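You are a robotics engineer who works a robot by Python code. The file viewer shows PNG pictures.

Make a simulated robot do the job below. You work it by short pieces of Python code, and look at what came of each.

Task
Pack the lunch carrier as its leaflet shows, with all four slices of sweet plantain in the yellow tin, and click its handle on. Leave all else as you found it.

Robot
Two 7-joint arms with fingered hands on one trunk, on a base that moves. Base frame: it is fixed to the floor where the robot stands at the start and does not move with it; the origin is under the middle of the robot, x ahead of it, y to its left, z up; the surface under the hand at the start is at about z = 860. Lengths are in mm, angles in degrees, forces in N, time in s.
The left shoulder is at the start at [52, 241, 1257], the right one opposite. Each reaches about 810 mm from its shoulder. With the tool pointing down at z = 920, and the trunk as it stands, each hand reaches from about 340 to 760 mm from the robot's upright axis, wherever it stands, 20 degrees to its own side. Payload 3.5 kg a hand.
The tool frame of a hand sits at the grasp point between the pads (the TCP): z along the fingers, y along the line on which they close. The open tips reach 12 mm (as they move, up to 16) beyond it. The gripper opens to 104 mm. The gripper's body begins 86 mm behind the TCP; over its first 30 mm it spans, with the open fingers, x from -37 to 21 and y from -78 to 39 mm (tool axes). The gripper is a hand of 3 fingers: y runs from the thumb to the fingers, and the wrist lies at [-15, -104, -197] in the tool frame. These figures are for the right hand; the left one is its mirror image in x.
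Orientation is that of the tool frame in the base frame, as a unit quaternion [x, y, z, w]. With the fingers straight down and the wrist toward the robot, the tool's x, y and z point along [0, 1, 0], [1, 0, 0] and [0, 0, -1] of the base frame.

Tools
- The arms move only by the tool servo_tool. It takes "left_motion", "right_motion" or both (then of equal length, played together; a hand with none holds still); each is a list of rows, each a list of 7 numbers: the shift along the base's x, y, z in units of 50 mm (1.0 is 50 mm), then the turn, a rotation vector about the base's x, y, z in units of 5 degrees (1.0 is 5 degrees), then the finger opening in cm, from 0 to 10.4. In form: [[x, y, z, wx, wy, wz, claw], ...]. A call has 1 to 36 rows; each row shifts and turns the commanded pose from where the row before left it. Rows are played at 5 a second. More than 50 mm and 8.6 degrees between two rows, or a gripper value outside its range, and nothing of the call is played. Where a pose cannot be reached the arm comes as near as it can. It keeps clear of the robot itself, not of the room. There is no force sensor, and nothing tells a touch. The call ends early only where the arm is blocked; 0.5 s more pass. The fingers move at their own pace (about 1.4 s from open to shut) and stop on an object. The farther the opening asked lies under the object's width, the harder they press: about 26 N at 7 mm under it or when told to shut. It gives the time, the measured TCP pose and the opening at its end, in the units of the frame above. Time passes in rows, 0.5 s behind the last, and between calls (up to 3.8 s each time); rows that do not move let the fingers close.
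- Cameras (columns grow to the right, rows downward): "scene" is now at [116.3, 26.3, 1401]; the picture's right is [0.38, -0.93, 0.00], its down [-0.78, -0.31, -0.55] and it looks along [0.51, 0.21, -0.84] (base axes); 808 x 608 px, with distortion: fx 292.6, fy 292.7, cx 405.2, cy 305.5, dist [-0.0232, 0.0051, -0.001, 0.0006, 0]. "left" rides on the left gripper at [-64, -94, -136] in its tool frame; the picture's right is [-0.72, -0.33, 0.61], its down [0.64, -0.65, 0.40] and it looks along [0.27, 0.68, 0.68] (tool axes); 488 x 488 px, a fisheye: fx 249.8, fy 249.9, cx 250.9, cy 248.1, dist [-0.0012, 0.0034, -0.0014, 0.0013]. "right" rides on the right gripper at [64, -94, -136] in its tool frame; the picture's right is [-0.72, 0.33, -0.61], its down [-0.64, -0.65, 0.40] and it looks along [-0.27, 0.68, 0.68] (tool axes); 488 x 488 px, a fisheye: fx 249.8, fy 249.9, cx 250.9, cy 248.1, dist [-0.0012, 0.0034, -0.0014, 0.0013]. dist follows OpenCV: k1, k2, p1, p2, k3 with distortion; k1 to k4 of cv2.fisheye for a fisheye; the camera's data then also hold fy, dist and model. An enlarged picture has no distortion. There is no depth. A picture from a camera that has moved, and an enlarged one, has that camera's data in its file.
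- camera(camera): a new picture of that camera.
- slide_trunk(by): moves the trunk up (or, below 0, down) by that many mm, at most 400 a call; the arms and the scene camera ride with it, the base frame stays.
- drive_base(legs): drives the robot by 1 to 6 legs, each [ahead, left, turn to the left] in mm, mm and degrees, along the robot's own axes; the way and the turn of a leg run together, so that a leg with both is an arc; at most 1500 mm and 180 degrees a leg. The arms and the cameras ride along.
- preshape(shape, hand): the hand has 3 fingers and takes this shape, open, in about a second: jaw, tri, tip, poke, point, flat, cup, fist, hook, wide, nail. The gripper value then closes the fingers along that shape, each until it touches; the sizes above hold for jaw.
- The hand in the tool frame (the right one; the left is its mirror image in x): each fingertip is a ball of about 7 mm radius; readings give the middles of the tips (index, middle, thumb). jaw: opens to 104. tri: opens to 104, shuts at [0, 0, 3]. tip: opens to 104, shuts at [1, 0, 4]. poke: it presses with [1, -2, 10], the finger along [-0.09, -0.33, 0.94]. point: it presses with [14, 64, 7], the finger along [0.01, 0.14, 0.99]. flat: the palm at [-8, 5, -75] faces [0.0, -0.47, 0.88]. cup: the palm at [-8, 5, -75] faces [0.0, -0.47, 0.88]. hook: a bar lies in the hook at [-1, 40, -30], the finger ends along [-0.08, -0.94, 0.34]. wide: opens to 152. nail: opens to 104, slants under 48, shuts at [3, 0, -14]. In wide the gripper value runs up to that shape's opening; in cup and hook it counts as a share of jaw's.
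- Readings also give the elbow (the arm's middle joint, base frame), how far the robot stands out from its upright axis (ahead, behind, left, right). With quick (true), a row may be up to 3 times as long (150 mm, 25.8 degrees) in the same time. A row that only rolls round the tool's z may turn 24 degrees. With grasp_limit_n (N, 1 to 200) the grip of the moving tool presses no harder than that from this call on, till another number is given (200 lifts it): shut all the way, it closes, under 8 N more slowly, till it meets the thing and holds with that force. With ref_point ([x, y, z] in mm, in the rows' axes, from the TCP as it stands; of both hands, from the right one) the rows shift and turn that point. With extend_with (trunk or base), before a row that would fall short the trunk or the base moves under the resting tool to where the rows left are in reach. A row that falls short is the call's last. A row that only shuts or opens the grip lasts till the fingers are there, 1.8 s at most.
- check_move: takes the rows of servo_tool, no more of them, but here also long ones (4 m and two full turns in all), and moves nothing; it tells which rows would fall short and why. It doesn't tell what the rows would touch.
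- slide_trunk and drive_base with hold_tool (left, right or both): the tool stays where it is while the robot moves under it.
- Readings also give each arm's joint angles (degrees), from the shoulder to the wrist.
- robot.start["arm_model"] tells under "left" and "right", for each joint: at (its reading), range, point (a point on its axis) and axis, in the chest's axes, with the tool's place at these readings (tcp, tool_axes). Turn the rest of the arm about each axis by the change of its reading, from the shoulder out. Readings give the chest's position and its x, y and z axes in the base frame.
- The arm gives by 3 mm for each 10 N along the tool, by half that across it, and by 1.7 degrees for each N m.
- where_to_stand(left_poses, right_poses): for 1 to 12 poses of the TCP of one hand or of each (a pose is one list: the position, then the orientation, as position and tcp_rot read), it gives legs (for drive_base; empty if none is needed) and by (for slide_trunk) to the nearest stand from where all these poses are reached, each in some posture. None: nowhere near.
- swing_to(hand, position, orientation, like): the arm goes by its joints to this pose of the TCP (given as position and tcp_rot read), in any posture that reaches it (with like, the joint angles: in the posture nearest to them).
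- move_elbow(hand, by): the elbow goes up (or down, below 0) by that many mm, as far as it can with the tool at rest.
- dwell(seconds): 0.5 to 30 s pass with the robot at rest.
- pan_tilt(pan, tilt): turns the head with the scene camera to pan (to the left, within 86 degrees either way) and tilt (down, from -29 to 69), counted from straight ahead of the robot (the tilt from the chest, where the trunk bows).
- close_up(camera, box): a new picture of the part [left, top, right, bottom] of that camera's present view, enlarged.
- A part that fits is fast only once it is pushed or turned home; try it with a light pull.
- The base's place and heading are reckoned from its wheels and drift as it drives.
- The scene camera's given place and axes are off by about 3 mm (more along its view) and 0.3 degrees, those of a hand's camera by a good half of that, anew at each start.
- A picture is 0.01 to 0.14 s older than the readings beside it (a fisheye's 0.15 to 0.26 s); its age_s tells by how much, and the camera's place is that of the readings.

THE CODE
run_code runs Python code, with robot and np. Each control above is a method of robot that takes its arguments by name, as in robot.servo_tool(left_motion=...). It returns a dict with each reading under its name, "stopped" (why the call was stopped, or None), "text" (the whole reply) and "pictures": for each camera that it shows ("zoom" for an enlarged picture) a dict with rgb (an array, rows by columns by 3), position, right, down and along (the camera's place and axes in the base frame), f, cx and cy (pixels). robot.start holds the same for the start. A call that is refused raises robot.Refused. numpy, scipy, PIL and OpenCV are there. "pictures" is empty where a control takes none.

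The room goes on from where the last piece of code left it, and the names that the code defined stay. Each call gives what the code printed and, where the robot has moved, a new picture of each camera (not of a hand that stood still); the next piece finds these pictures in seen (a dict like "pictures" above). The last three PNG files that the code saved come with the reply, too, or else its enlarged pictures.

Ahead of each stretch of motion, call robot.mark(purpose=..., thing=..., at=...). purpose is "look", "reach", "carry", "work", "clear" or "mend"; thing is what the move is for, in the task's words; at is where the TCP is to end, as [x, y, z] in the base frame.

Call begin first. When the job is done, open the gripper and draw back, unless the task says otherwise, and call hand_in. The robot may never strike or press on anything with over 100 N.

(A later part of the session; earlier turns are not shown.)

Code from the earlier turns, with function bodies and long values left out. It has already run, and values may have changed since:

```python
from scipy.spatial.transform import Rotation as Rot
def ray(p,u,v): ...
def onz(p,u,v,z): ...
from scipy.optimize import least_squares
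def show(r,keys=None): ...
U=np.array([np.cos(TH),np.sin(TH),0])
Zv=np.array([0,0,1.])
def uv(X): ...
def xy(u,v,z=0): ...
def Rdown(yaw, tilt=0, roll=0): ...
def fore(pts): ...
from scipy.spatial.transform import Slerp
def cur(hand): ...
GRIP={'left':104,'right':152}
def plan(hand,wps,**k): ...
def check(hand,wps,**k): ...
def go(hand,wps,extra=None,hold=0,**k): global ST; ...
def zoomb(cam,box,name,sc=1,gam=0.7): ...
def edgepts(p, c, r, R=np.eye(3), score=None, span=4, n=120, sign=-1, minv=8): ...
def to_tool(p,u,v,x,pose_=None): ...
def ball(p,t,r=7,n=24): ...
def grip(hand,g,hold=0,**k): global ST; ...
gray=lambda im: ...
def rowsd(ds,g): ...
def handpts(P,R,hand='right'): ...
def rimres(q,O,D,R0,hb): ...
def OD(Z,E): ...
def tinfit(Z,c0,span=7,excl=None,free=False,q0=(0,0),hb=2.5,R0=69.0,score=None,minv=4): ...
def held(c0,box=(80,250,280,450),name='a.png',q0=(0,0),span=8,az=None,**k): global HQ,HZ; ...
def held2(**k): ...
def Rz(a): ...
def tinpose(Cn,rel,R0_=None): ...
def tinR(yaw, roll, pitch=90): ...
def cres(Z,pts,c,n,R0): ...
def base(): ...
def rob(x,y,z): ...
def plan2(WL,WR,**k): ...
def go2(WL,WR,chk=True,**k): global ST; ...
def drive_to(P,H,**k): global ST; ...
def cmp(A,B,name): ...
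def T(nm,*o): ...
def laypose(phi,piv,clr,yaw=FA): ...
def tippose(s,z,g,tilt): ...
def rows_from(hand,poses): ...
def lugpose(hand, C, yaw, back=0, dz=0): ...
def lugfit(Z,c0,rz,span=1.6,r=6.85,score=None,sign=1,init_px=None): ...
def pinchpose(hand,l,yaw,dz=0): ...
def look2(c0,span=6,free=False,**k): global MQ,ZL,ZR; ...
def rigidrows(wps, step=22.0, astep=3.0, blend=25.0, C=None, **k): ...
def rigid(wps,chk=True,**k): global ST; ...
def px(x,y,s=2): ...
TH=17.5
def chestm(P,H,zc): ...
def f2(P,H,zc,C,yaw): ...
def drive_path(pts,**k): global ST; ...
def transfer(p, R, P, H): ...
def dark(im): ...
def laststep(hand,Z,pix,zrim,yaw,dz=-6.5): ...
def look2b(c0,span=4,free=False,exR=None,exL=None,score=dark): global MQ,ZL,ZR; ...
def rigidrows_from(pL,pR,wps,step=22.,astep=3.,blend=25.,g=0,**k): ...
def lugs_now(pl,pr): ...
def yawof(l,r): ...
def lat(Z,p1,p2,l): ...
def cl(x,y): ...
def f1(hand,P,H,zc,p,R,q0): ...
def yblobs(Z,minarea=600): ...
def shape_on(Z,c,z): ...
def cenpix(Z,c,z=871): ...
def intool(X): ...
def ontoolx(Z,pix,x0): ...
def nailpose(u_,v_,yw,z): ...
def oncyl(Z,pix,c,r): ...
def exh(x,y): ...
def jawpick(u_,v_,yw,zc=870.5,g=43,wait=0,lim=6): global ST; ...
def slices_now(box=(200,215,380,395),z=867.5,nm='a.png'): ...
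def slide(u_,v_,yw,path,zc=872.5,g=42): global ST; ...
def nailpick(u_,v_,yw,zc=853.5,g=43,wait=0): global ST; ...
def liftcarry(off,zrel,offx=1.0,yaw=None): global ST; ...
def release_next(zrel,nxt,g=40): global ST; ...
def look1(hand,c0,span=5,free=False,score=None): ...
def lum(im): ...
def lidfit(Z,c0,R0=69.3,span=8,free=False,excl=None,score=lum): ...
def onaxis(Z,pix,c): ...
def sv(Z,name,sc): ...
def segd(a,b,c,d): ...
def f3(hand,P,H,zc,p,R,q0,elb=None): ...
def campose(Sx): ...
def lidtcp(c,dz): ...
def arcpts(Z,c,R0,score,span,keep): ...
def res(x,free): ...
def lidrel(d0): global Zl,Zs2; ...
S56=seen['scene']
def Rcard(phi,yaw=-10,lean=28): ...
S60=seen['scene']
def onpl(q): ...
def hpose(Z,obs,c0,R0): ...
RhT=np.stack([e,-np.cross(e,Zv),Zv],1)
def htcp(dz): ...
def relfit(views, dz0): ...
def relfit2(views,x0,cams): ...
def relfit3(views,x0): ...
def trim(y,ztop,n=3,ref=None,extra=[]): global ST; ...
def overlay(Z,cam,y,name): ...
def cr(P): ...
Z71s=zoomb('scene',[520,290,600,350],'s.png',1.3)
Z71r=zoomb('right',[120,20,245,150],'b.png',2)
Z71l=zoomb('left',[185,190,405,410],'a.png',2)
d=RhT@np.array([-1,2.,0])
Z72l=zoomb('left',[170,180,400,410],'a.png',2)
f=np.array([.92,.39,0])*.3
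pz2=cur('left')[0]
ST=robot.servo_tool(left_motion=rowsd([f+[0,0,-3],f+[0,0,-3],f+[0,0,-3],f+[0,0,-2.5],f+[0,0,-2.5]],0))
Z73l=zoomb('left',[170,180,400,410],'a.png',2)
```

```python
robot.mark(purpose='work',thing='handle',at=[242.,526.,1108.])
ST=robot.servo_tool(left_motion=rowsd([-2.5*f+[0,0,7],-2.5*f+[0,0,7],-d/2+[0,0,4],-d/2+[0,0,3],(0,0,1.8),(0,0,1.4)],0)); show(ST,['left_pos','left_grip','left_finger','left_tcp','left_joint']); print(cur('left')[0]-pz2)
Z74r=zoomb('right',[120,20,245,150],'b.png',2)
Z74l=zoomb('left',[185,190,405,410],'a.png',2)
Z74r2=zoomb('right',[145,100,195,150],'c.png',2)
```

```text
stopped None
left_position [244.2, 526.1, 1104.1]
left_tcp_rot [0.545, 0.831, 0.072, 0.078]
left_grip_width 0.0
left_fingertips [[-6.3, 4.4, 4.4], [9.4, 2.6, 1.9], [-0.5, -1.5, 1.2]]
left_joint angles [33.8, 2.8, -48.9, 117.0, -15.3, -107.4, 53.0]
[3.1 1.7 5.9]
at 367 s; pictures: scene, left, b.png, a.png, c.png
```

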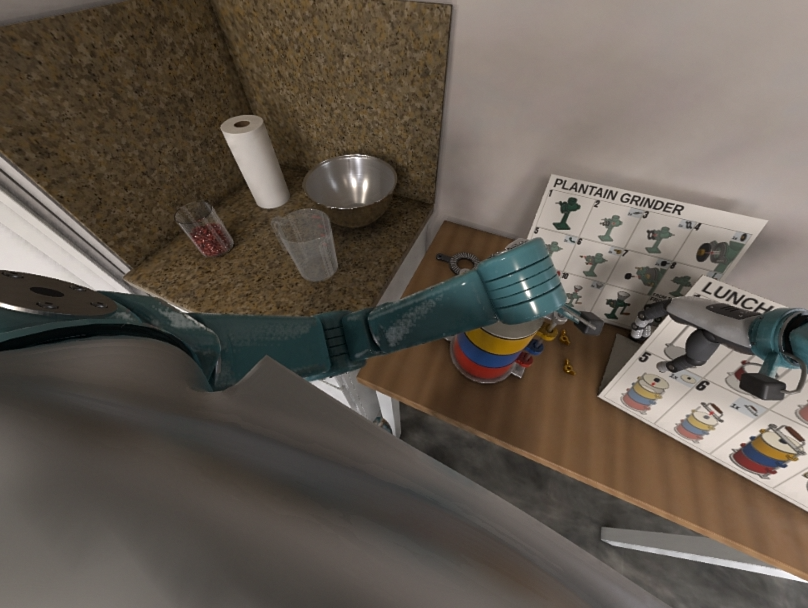

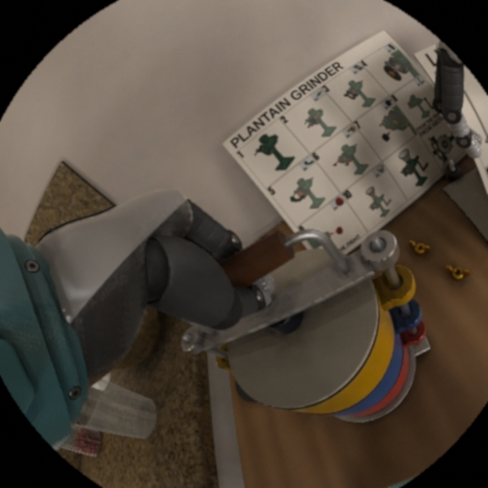

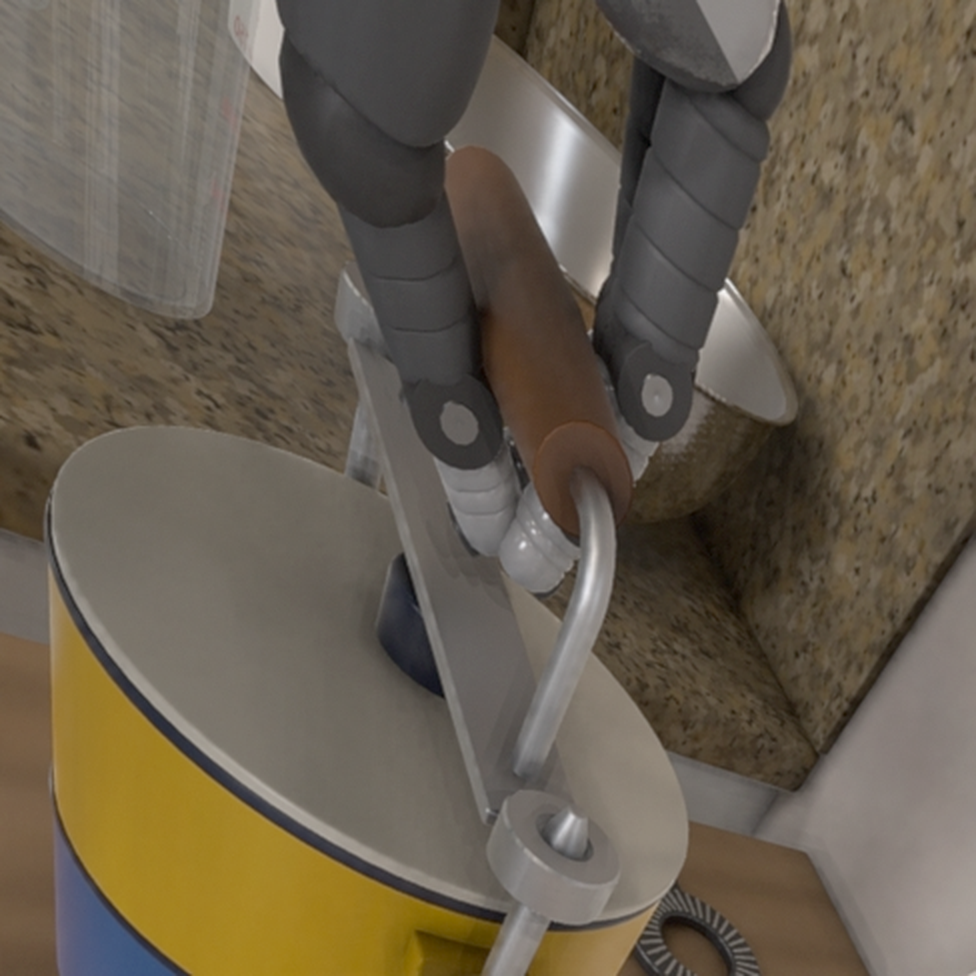

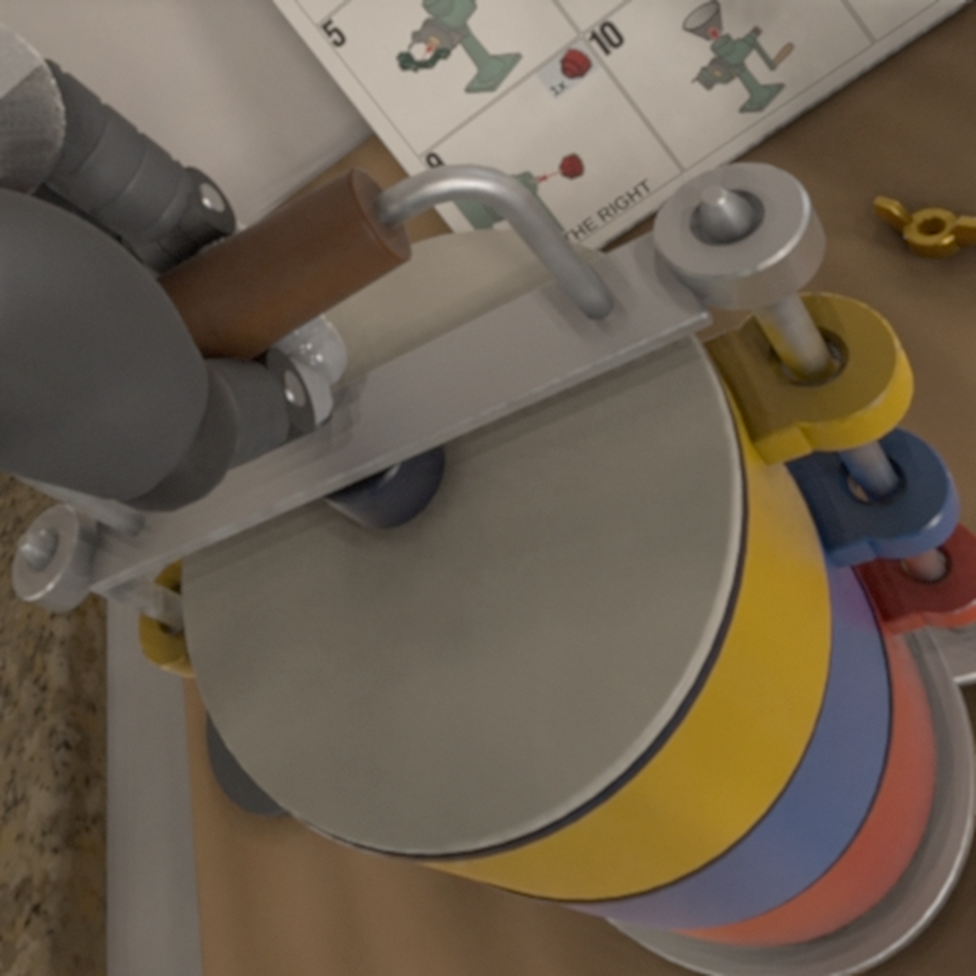

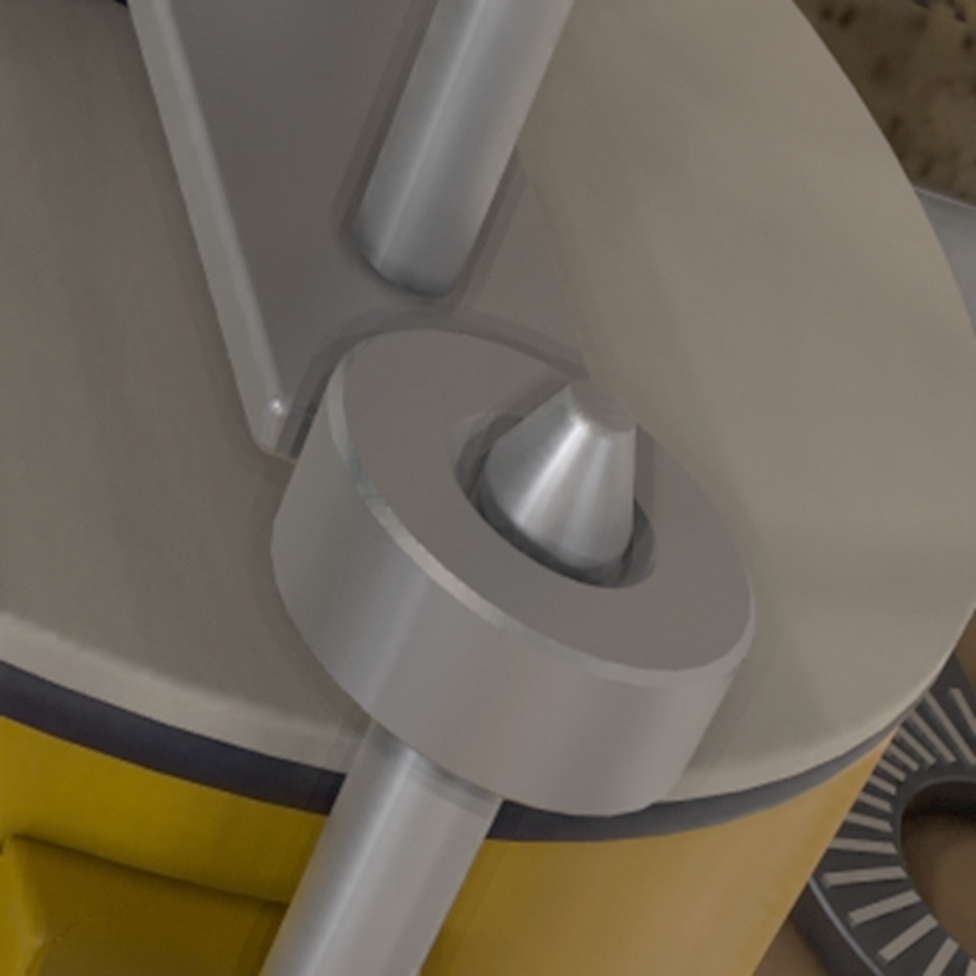

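```python
cmd={'68':0,'69':-15,'70':-35,'71':-6.5,'72':-27.5,'73':-41.5,'74':-17.3}
def lidcam(Z):
    c0=np.array([241,523,1064.])
    q=np.r_[c0]
    for sp in (7,2.5,1.5):
        E=edgepts(Z,q,69.,R=np.eye(3),score=lum,span=sp,minv=6)
        ang=(np.degrees(E[:,2])-12)%360
        E=E[(ang>105)&(ang<275)]
        O_,D_=OD(Z,E)
        s=least_squares(lambda x:rimres(np.r_[x,0,0],O_,D_,69.,2.0),q,loss='cauchy',f_scale=.3); q=s.x
    return q,len(E),np.percentile(abs(s.fun),80)
for k,c in cmd.items():
    Z=globals()['Z'+k+'l']; q,n,r=lidcam(Z); dd=Z['position']-q
    print(k,'cam-lid',dd.round(1).tolist(),'minus cmd',round(dd[2]-c,1),n,round(r,2))
hc,hR=hpose(Z74l,{'ringL':(42,550),'ringR':(726,213),'gripR':(382,210),'postR':(597,305),'barR':(708,316),'barL':(91,584)},np.array([241,526,1098.]),RhT); print('handle - camera',(hc-Z74l['position']).round(2).tolist())
```

```text
68 cam-lid [-84.5, -96.8, 175.9] minus cmd 175.9 56 0.13
69 cam-lid [-84.2, -96.9, 161.1] minus cmd 176.1 54 0.13
70 cam-lid [-86.8, -98.5, 149.1] minus cmd 184.1 52 0.1
71 cam-lid [-83.6, -95.6, 169.3] minus cmd 175.8 56 0.11
72 cam-lid [-84.6, -98.1, 149.7] minus cmd 177.2 53 0.15
73 cam-lid [-86.8, -97.6, 148.6] minus cmd 190.1 52 0.12
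74 cam-lid [-83.4, -97.9, 154.5] minus cmd 171.8 53 0.12
res [ 0.7 -2.5 -0.8  0.5  0.2 -0.3 -0.3 -2.1  0.6  1.3 -0.4  2.9]
handle - camera [85.82, 100.21, -123.95]
at 367 s; pictures: none, as the robot has not moved
```

```python
robot.mark(purpose='clear',thing='handle',at=[float(v) for v in xy(420,610,1215)])
ST=robot.servo_tool(left_motion=[[0,0,-4/50,0,0,0,0],[0,0,0,0,0,0,5.4]],grasp_limit_n=200); GRIP['left']=54
show(ST,['left_pos','left_grip','left_finger'])
p,R=cur('left')
R1=Rdown(TH+2,19); R2=Rdown(TH-6,30)
W=[(p-R[:,2]*25,Rdown(TH+4,15),54),(p+Rdown(TH+2,15)[:,2]*-62,R1@Rot.from_euler('x',-4,degrees=True).as_matrix(),54),(xy(385,470,1200),R2,54),(xy(430,610,1215),R2,54)]
c=check('left',W,blend=12,step=30)
if 'every row' in c['text']: go('left',W,blend=12,step=30)
```

```text
stopped None
left_position [244.0, 526.5, 1103.8]
left_grip_width 50.8
left_fingertips [[-6.0, 33.9, 4.7], [10.7, 33.1, 3.9], [1.3, -34.9, 3.1]]
11 rows: every row is in reach
left fingertips at the last pose, as now bent (base frame): [[258.0, 711.0, 1227.0], [255.0, 728.0, 1227.0], [198.0, 706.0, 1194.0]]
stopped None | pos [ 226.4  712.8 1216.4] err [-0.3  1.7  1.4] rot err [-0.2  0.1 -0.2] grip 51.2 
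 joints [30.0, 37.3, -20.6, 139.4, 14.0, -87.7, 39.4] elbow [-117.3, 833.2, 1149.0] tips [[-6.0, 33.9, 4.7], [10.7, 33.1, 3.9], [1.3, -34.9, 3.1]] chest [-174.9, 392.2, 1355.7]
at 372 s; pictures: scene, left
```

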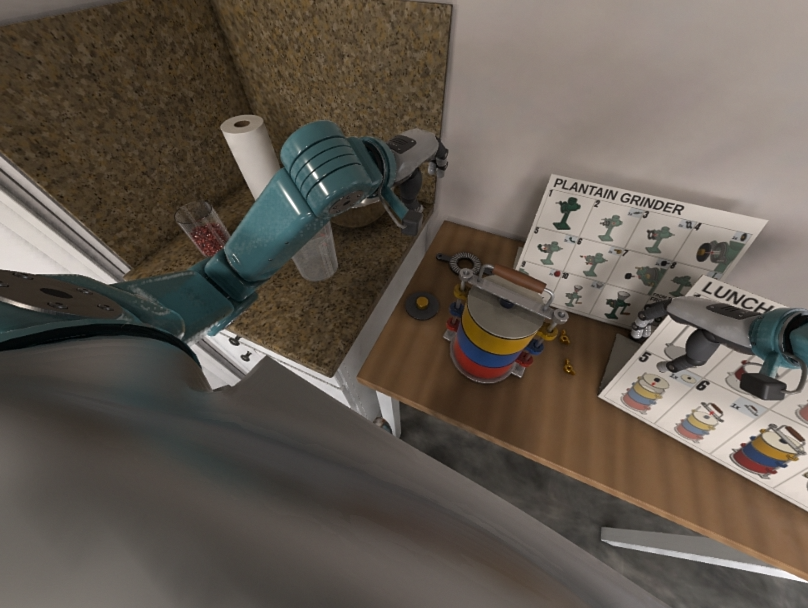

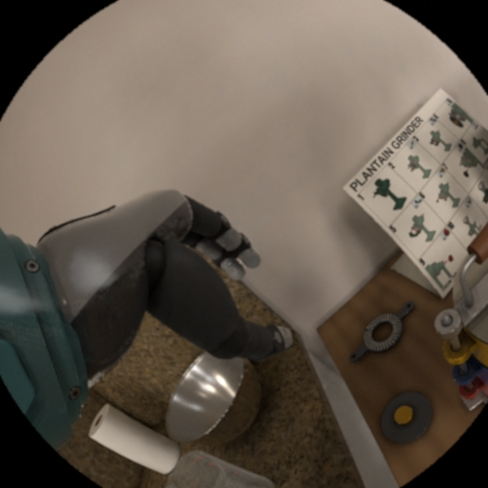

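```python
S75=seen['scene']
Z75=zoomb('scene',[435,250,585,390],'s.png',1.3)
sv(robot.start['pictures']['scene'],'a.png',1.6)
sv(S56,'b.png',1.6)
```

```text
at 372 s; pictures: s.png, a.png, b.png
```

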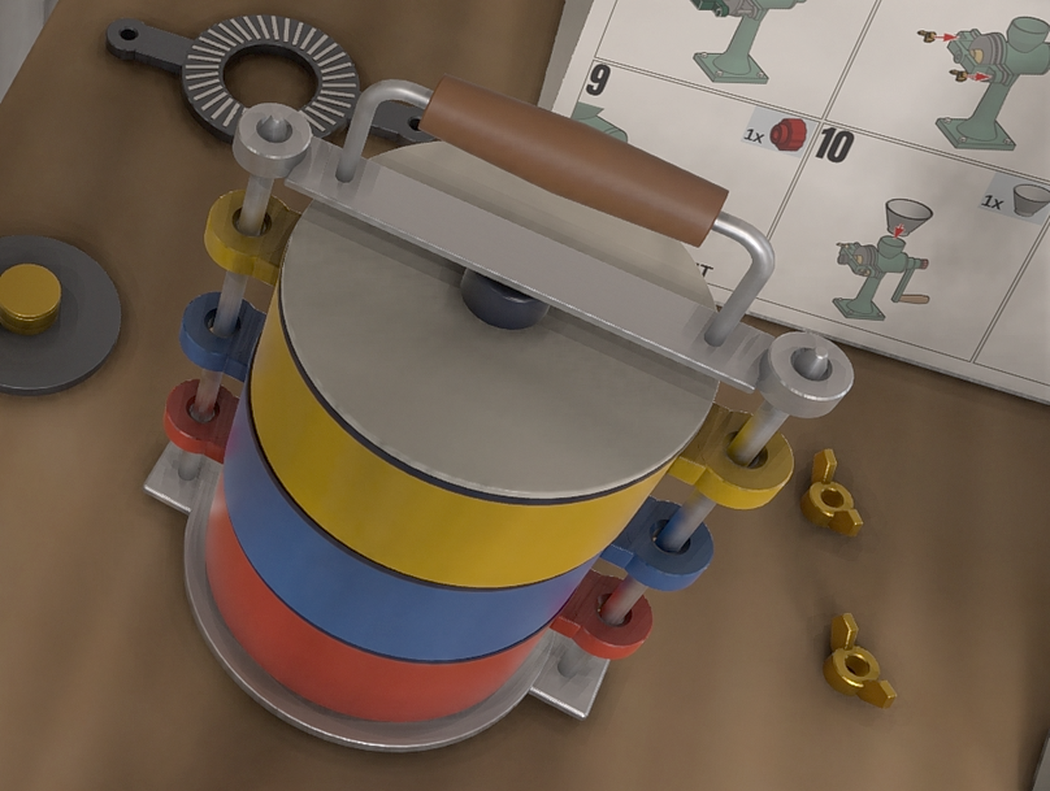

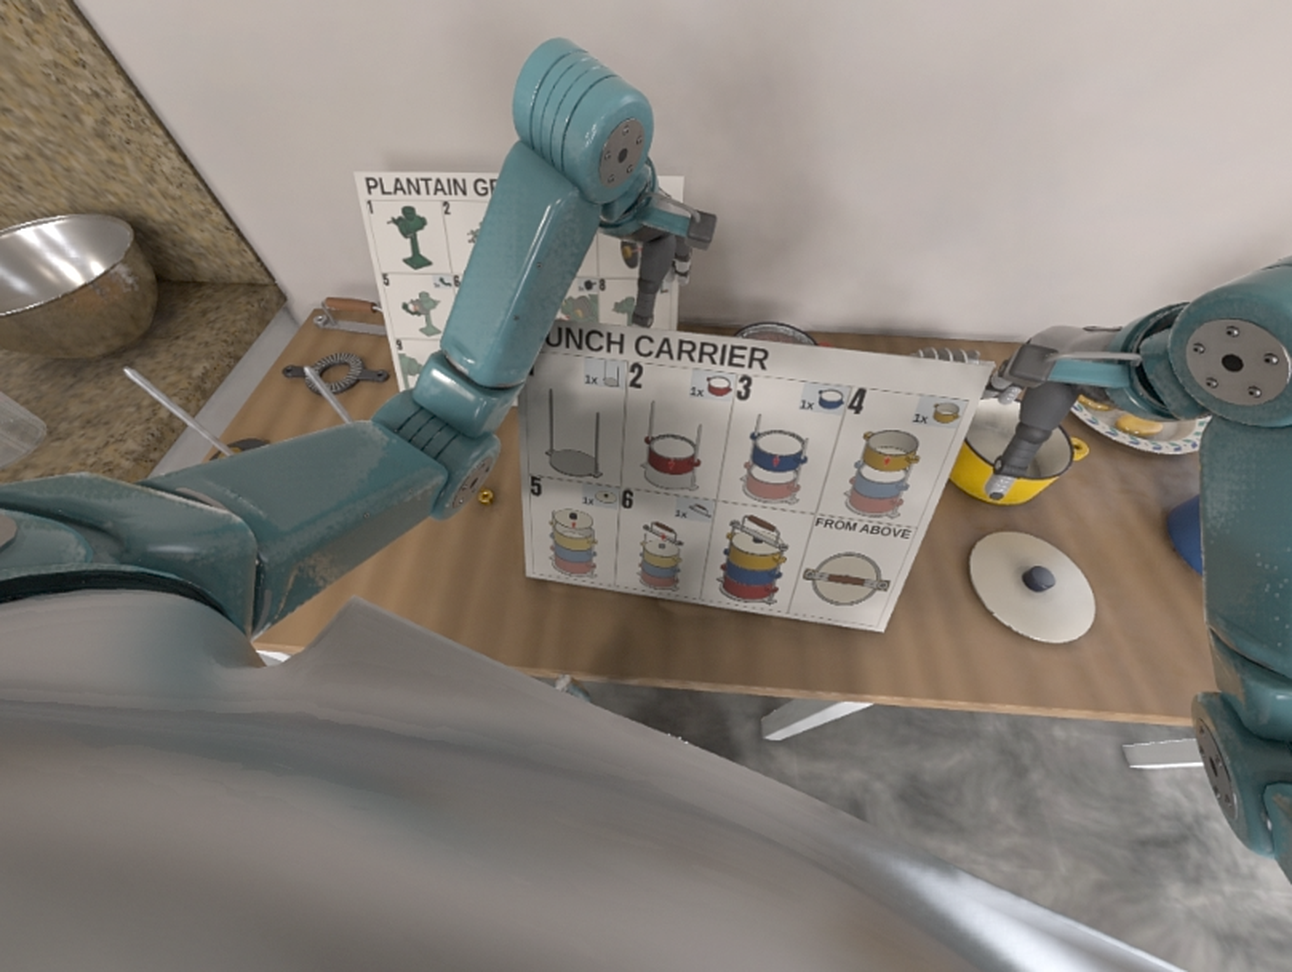

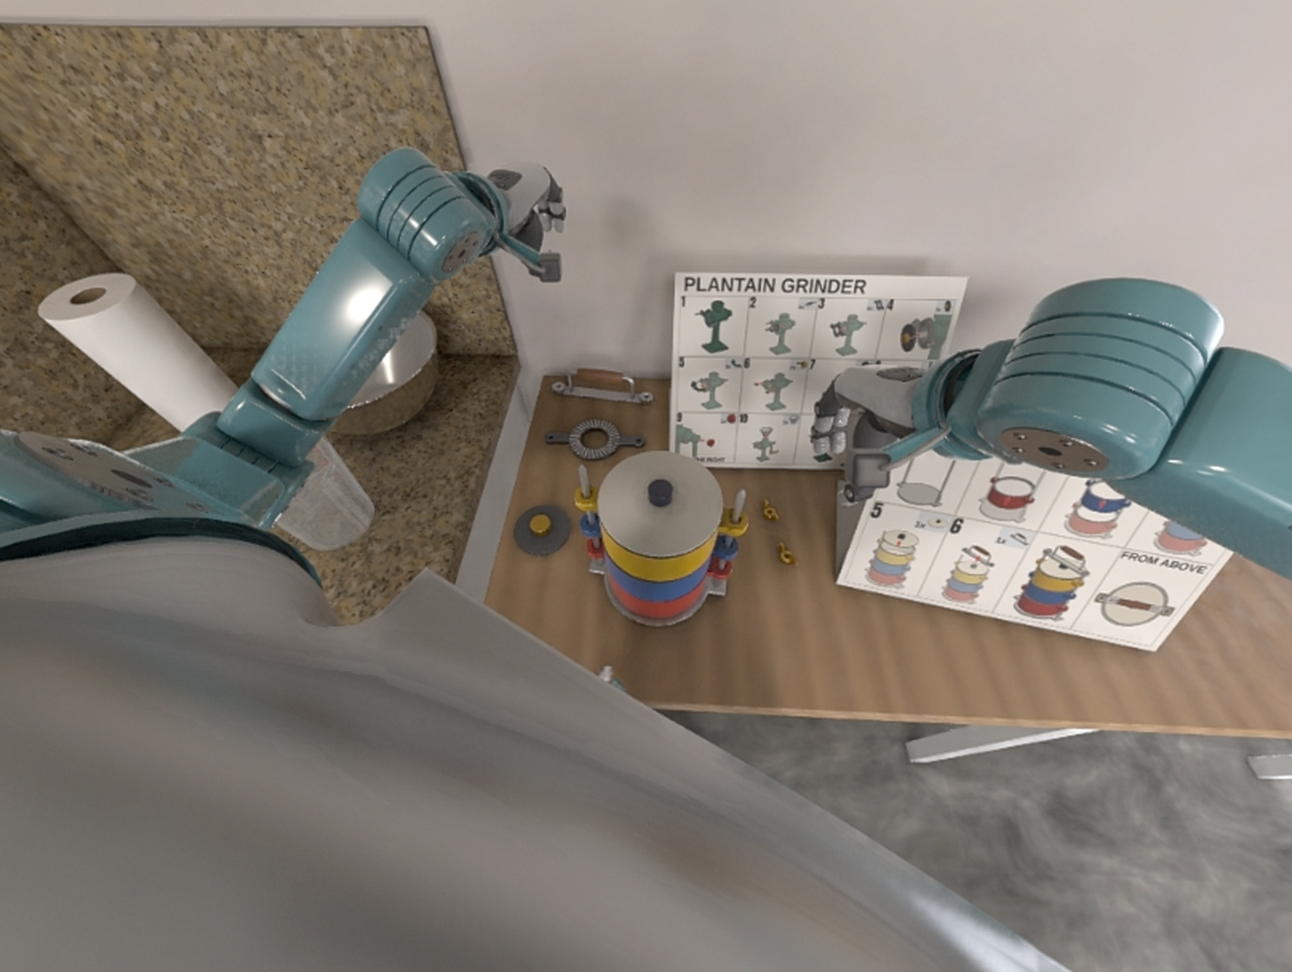

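```python
def rel(Sx,nut,e1,e2,pts,z=869):
    N=onz(Sx,*px(*nut,1.6),z+6); a=onz(Sx,*px(*e1,1.6),z); b_=onz(Sx,*px(*e2,1.6),z); vv=(a-b_)/np.linalg.norm(a-b_); uu=np.cross(vv,Zv)
    print('nut from edge',((N-a)@uu).round(1),'edge yaw',np.degrees(np.arctan2(uu[1],uu[0])).round(1),'nut',uv(N))
    for q in pts:
        X=onz(Sx,*px(*q,1.6),z); print('  from edge',((X-a)@uu).round(1),'left of nut',((X-N)@vv).round(1),uv(X))
rel(robot.start['pictures']['scene'],(486,497),(640,678),(1100,713),[(526,575),(884,632)])
rel(S56,(787,556),(700,704),(1200,728),[(838,583),(1155,651)])
Zs=zoomb('scene',[585,265,735,415],'s.png',1.3)
Zr=zoomb('right',[140,290,340,488],'b.png',2)
sv(S60,'a.png',1.6)
```

```text
nut from edge 209.7 edge yaw 17.5 nut [431.8 232.3 875. ]
  from edge 107.2 left of nut -75.9 [329.3 156.4 869. ]
  from edge 70.4 left of nut -497.1 [ 292.8 -264.8  869. ]
nut from edge 210.4 edge yaw 18.9 nut [428.3 234.7 875. ]
  from edge 173.4 left of nut -71.0 [393.  162.8 869. ]
  from edge 93.9 left of nut -484.0 [ 323.7 -252.   869. ]
at 372 s; pictures: s.png, b.png, a.png
```

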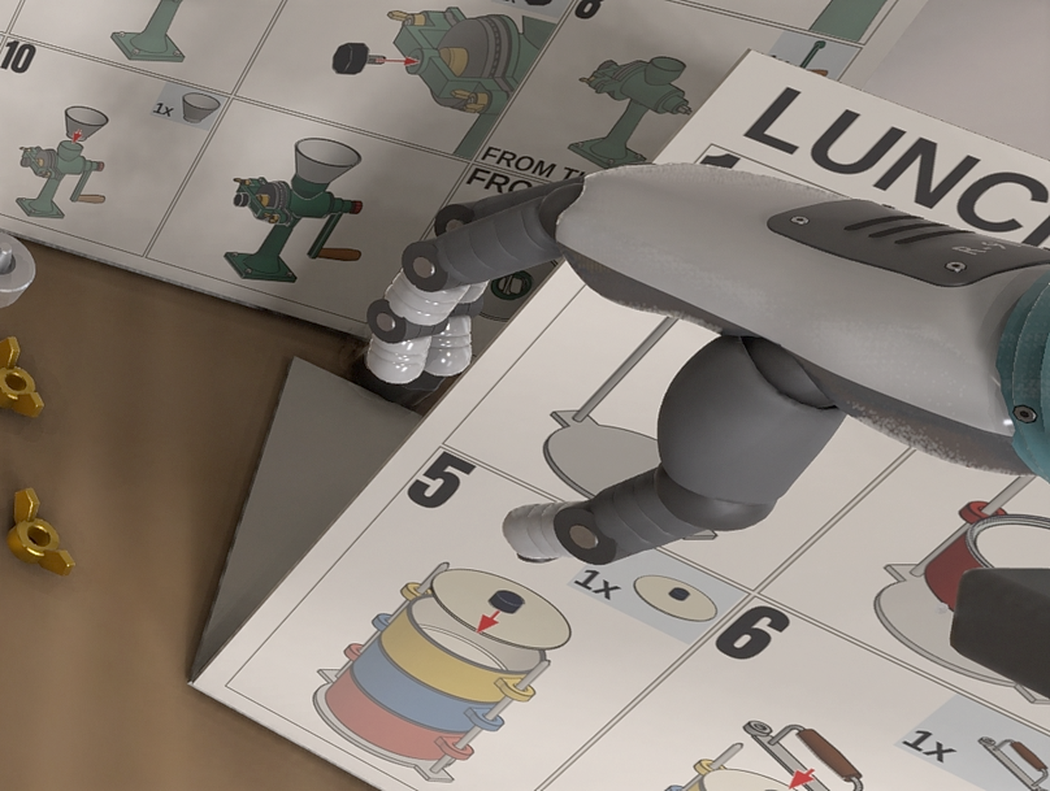

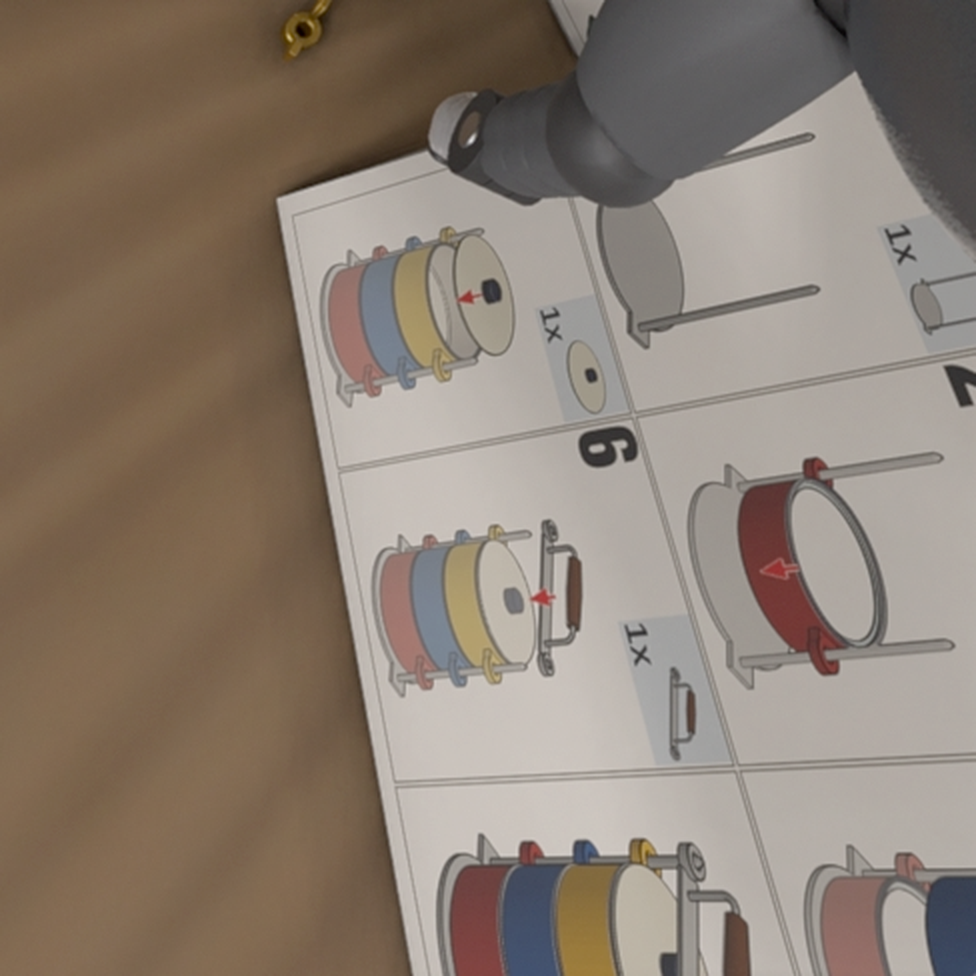

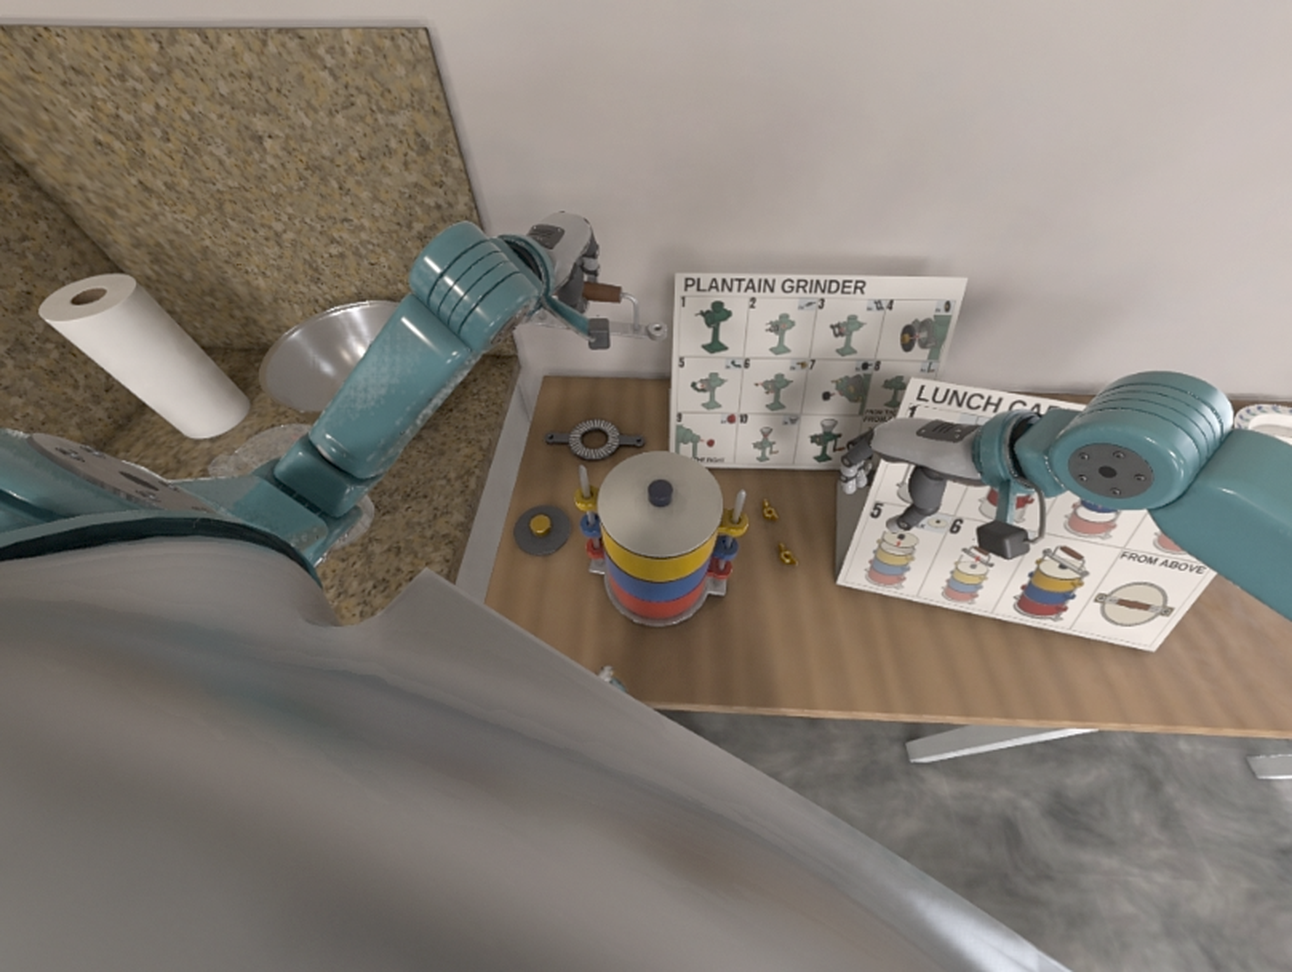

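```python
s=1.3
BL=T('BL',(Zs,*px(191,684,s)),(Zr,*px(277,198)))
FC=T('frame',(Zs,*px(226,686,s)),(Zr,*px(293,215)))
DV=T('div',(Zs,*px(752,593,s)),(Zr,*px(636,415)))
B56=onz(Zr,*px(339,470),FC[2]); B67=onz(Zr,*px(395,784),FC[2]); print(uv(B56),uv(B67))
w=(FC-B67)/np.linalg.norm(FC-B67); print('card yaw',yawof(FC,B67)-TH)
up=DV-FC; up-=w*(up@w); up/=np.linalg.norm(up); print('lean',np.degrees(np.arccos(up[2])))
nrm=np.cross(w,up); print(nrm)
def oncard(Z,q,o_=None):
    o,d=ray(Z,*q); return o+d*((FC-o)@nrm)/(d@nrm)
TLc=oncard(Zs,px(748,48,s)); print('TL',uv(TLc),(TLc-BL)@w,(TLc-BL)@up)
print('foot corner',uv(onz(Zs,*px(297,357,s),869)))
E1=oncard(Zr,px(425,152)); print('edge pt',uv(E1),(E1-BL)@w,(E1-BL)@up)
```

```text
BL [318.8 278.8 878.4] table [387.9 170.  878.4] [0.7, 0.7]
frame [322.5 270.4 886.3] table [388.9 160.9 886.3] [0.4, 0.4]
div [ 379.4  192.9 1018.1] table [ 419.9   69.9 1018.1] [0.8, 0.8]
[373.   65.8 886.3] [357.3 -29.4 886.3]
card yaw -9.41734422357187
lean 19.03647558714864
[ 0.9  0.1 -0.3]
TL [ 489.7  174.4 1168.1] 21.023967021706728 306.37338573131706
foot corner [583.1 134.2 869. ]
edge pt [416.  165.1 961.8] -0.2222276490488989 88.1105781074823
at 372 s; pictures: none, as the robot has not moved
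```

```python
def cardfit(Z,sc,obs,zb):
    # obs: name -> (pixel, (s index, t index)); s: 0 edge,1 frame,2 first divider,3 second; t: 0 edge,1 frame,2 divider,3 top
    def model(x):
        u,v,yw,ln,m,cw,rh,ht=x; Q=Rz(TH+yw); wv=Q@np.array([0,-1.,0]); upv=Q@np.array([np.sin(np.radians(ln)),0,np.cos(np.radians(ln))])
        S_=[0,m,m+cw,m+2*cw]; T_=[0,m,m+rh,ht]
        return xy(u,v,zb),wv,upv,S_,T_
    def res(x):
        o0,wv,upv,S_,T_=model(x); out=[]
        for q,(i,j) in obs:
            o,d=ray(Z,*px(*q,sc))
            if j is None: n=np.cross(d,upv); out.append((o0+wv*S_[i]-o)@n/np.linalg.norm(n))
            elif i is None: n=np.cross(d,wv); out.append((o0+upv*T_[j]-o)@n/np.linalg.norm(n))
            else: out+=list(np.cross(o0+wv*S_[i]+upv*T_[j]-o,d))
        return np.r_[out,(x[7]-305)*.001,(x[5]-102)*.001]
    s=least_squares(res,[393,165,-10,26,9,102,130,305]); print(s.x.round(1).tolist(),np.sqrt(np.mean(s.fun**2)).round(2)); return model(s.x),s.x
Mr,xr=cardfit(Zr,2,[((277,198),(0,0)),((293,215),(1,1)),((636,415),(2,2)),((339,470),(2,1)),((395,784),(3,1)),((736,770),(3,2)),((425,152),(0,None)),((970,352),(2,None)),((970,759),(3,None)),((412,970),(None,0)),((575,205),(None,2))],862)
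Ms,xs=cardfit(Zs,1.3,[((191,684),(0,0)),((226,686),(1,1)),((752,593),(2,2)),((443,445),(1,2)),((748,48),(0,3)),((385,788),(None,0)),((1048,165),(None,3)),((910,450),(2,None)),((535,788),(2,None))],871)
```

```text
[392.3, 168.1, -9.3, 29.9, 8.0, 101.8, 132.6, 305.0] 0.31
[392.3, 166.7, -8.9, 29.2, 8.9, 99.9, 129.9, 299.9] 0.54
at 372 s; pictures: none, as the robot has not moved
```

```python
o0,wv,upv,_,_=Mr; nb=np.cross(upv,wv); nb*=np.sign(nb@U)   # normal, toward the back
RC=Rcard(32,-9.3,30); print(RC[:,1],nb)
gp=o0+upv*135+wv*9+nb*1.0
pre=gp-RC[:,2]*75
p,R=cur('right')
mid=xy(452,222,1062)
Rm=Slerp([0,1],Rot.from_matrix([R,RC]))(.6).as_matrix()
W=[(mid,Rm,44),(pre,RC,36)]
obst=[xy(376,341,z) for z in range(870,1105,5)]+[xy(379,366,z) for z in range(1090,1140,5)]; obst=np.array(obst)
def clear(rows,p,R):
    for r in rows:
        p=p+np.array(r[:3])*50; R=Rot.from_rotvec(np.radians(np.array(r[3:6])*5)).as_matrix()@R
        box=p+R@(np.array([64,-94,-136.])-12*np.array([-.27,.68,.68])); wr=p+R@np.array([-15,-104,-197.])
        o=r[6]*5+7; pts=[p+R@np.array(q) for q in ([6,o,4],[-11,o,4],[0,-o,2],[-11,o+22,-45],[-28,0,-75],[-37,0,-90],[-37,-60,-110])]
        cd=[(round(float((q-o0)@wv)),round(float((q-o0)@nb))) for q in pts]
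        print(uv(p).round(0).tolist(),'box',uv(box).round(0).tolist(),round(np.linalg.norm(obst-box,axis=1).min()-14-24),'wrist',round(np.linalg.norm(obst-wr,axis=1).min()-14-52),'(inside,behind)',cd)
    return p,R
rows=plan('right',W+[(gp,RC,36),(gp+xy(-60,-8,0),RC,0)],blend=10); clear(rows,p,R)
c=check('right',W+[(gp,RC,36),(gp+xy(-60,-8,0),RC,0)],blend=10)
```

```text
[ 0.9  0.1 -0.5] [ 0.9  0.1 -0.5]
[395.0, 200.0, 1076.0] box [277.0, 206.0, 1224.0] 170 wrist 209 (inside,behind) [(-55, -91), (-43, -81), (-12, -127), (-59, -90), (-14, -129), (-8, -131), (32, -180)]
[407.0, 204.0, 1073.0] box [296.0, 230.0, 1224.0] 145 wrist 188 (inside,behind) [(-60, -78), (-47, -69), (-20, -118), (-66, -75), (-25, -117), (-20, -119), (15, -172)]
[419.0, 209.0, 1070.0] box [317.0, 252.0, 1223.0] 119 wrist 168 (inside,behind) [(-65, -65), (-51, -57), (-28, -109), (-72, -60), (-36, -105), (-32, -107), (-3, -163)]
[431.0, 214.0, 1067.0] box [339.0, 275.0, 1221.0] 93 wrist 149 (inside,behind) [(-69, -52), (-55, -46), (-37, -100), (-78, -44), (-47, -92), (-44, -94), (-20, -153)]
[443.0, 218.0, 1064.0] box [362.0, 297.0, 1216.0] 70 wrist 132 (inside,behind) [(-73, -39), (-58, -34), (-46, -91), (-83, -29), (-58, -79), (-55, -81), (-38, -141)]
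[455.0, 220.0, 1060.0] box [386.0, 314.0, 1209.0] 53 wrist 120 (inside,behind) [(-74, -26), (-59, -22), (-51, -80), (-84, -13), (-65, -64), (-63, -66), (-52, -127)]
[467.0, 208.0, 1052.0] box [411.0, 318.0, 1196.0] 46 wrist 116 (inside,behind) [(-62, -10), (-47, -7), (-45, -63), (-73, 5), (-60, -45), (-59, -46), (-54, -108)]
[479.0, 197.0, 1044.0] box [437.0, 320.0, 1182.0] 49 wrist 116 (inside,behind) [(-50, 5), (-35, 7), (-39, -47), (-61, 24), (-55, -26), (-54, -26), (-56, -88)]
[492.0, 186.0, 1036.0] box [464.0, 321.0, 1166.0] 63 wrist 120 (inside,behind) [(-38, 21), (-23, 21), (-32, -30), (-50, 42), (-49, -6), (-49, -6), (-57, -66)]
[484.0, 172.0, 1016.0] box [461.0, 310.0, 1142.0] 61 wrist 112 (inside,behind) [(-21, 26), (-7, 26), (-17, -24), (-33, 48), (-34, 1), (-35, 1), (-45, -59)]
[466.0, 155.0, 990.0] box [443.0, 294.0, 1116.0] 45 wrist 100 (inside,behind) [(-2, 26), (12, 26), (2, -24), (-14, 48), (-15, 1), (-15, 1), (-26, -59)]
[438.0, 145.0, 979.0] box [415.0, 284.0, 1105.0] 31 wrist 86 (inside,behind) [(12, 3), (26, 3), (16, -35), (0, 25), (-1, -16), (-1, -16), (-12, -76)]
[411.0, 142.0, 979.0] box [388.0, 281.0, 1105.0] 24 wrist 78 (inside,behind) [(20, -28), (34, -28), (24, -49), (8, -6), (7, -39), (7, -39), (-4, -99)]
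[398.0, 140.0, 979.0] box [375.0, 279.0, 1105.0] 24 wrist 75 (inside,behind) [(24, -42), (38, -42), (28, -56), (12, -20), (11, -49), (10, -49), (0, -109)]
14 rows: every row is in reach
right fingertips at the last pose, as now bent (base frame): [[359.0, 259.0, 959.0], [366.0, 245.0, 967.0], [311.0, 247.0, 993.0]]
at 372 s; pictures: scene
```

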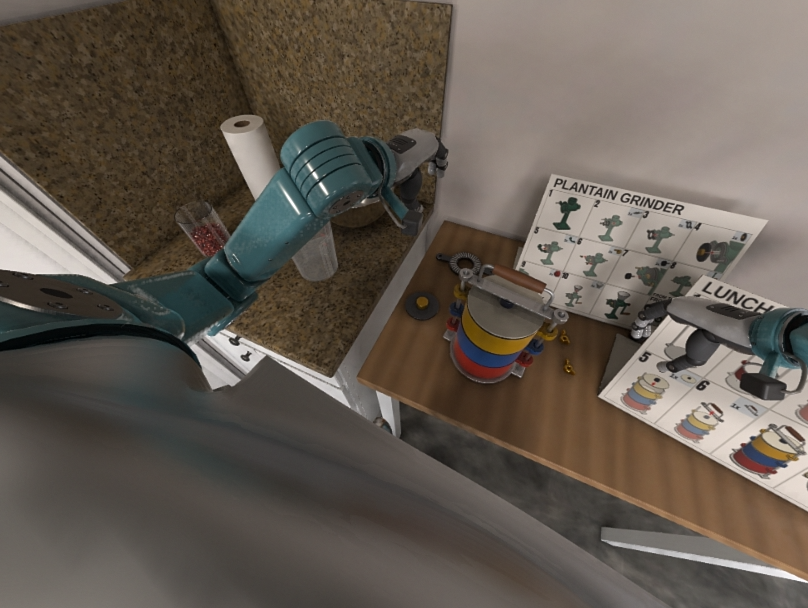

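```python
robot.mark(purpose='mend',thing='leaflet',at=[float(v) for v in gp])
go('right',W,blend=15)
Z76r=zoomb('right',[170,190,400,420],'b.png',2); Z76s=zoomb('scene',[540,255,700,405],'s.png',1.3)
```

```text
stopped None | pos [ 421.5  321.9 1034.3] err [ 3.3 -1.   0.7] rot err [-0.3  0.2 -0.1] grip 35.2 
 joints [79.9, 0.3, -88.4, 27.4, 55.6, -85.4, 18.1] elbow [176.0, 258.3, 1291.7] tips [[6.3, 24.7, 4.3], [-11.3, 25.6, 4.0], [-0.1, -26.3, 2.6]] chest [-174.9, 392.5, 1355.7]
at 375 s; pictures: scene, right, b.png, s.png
```

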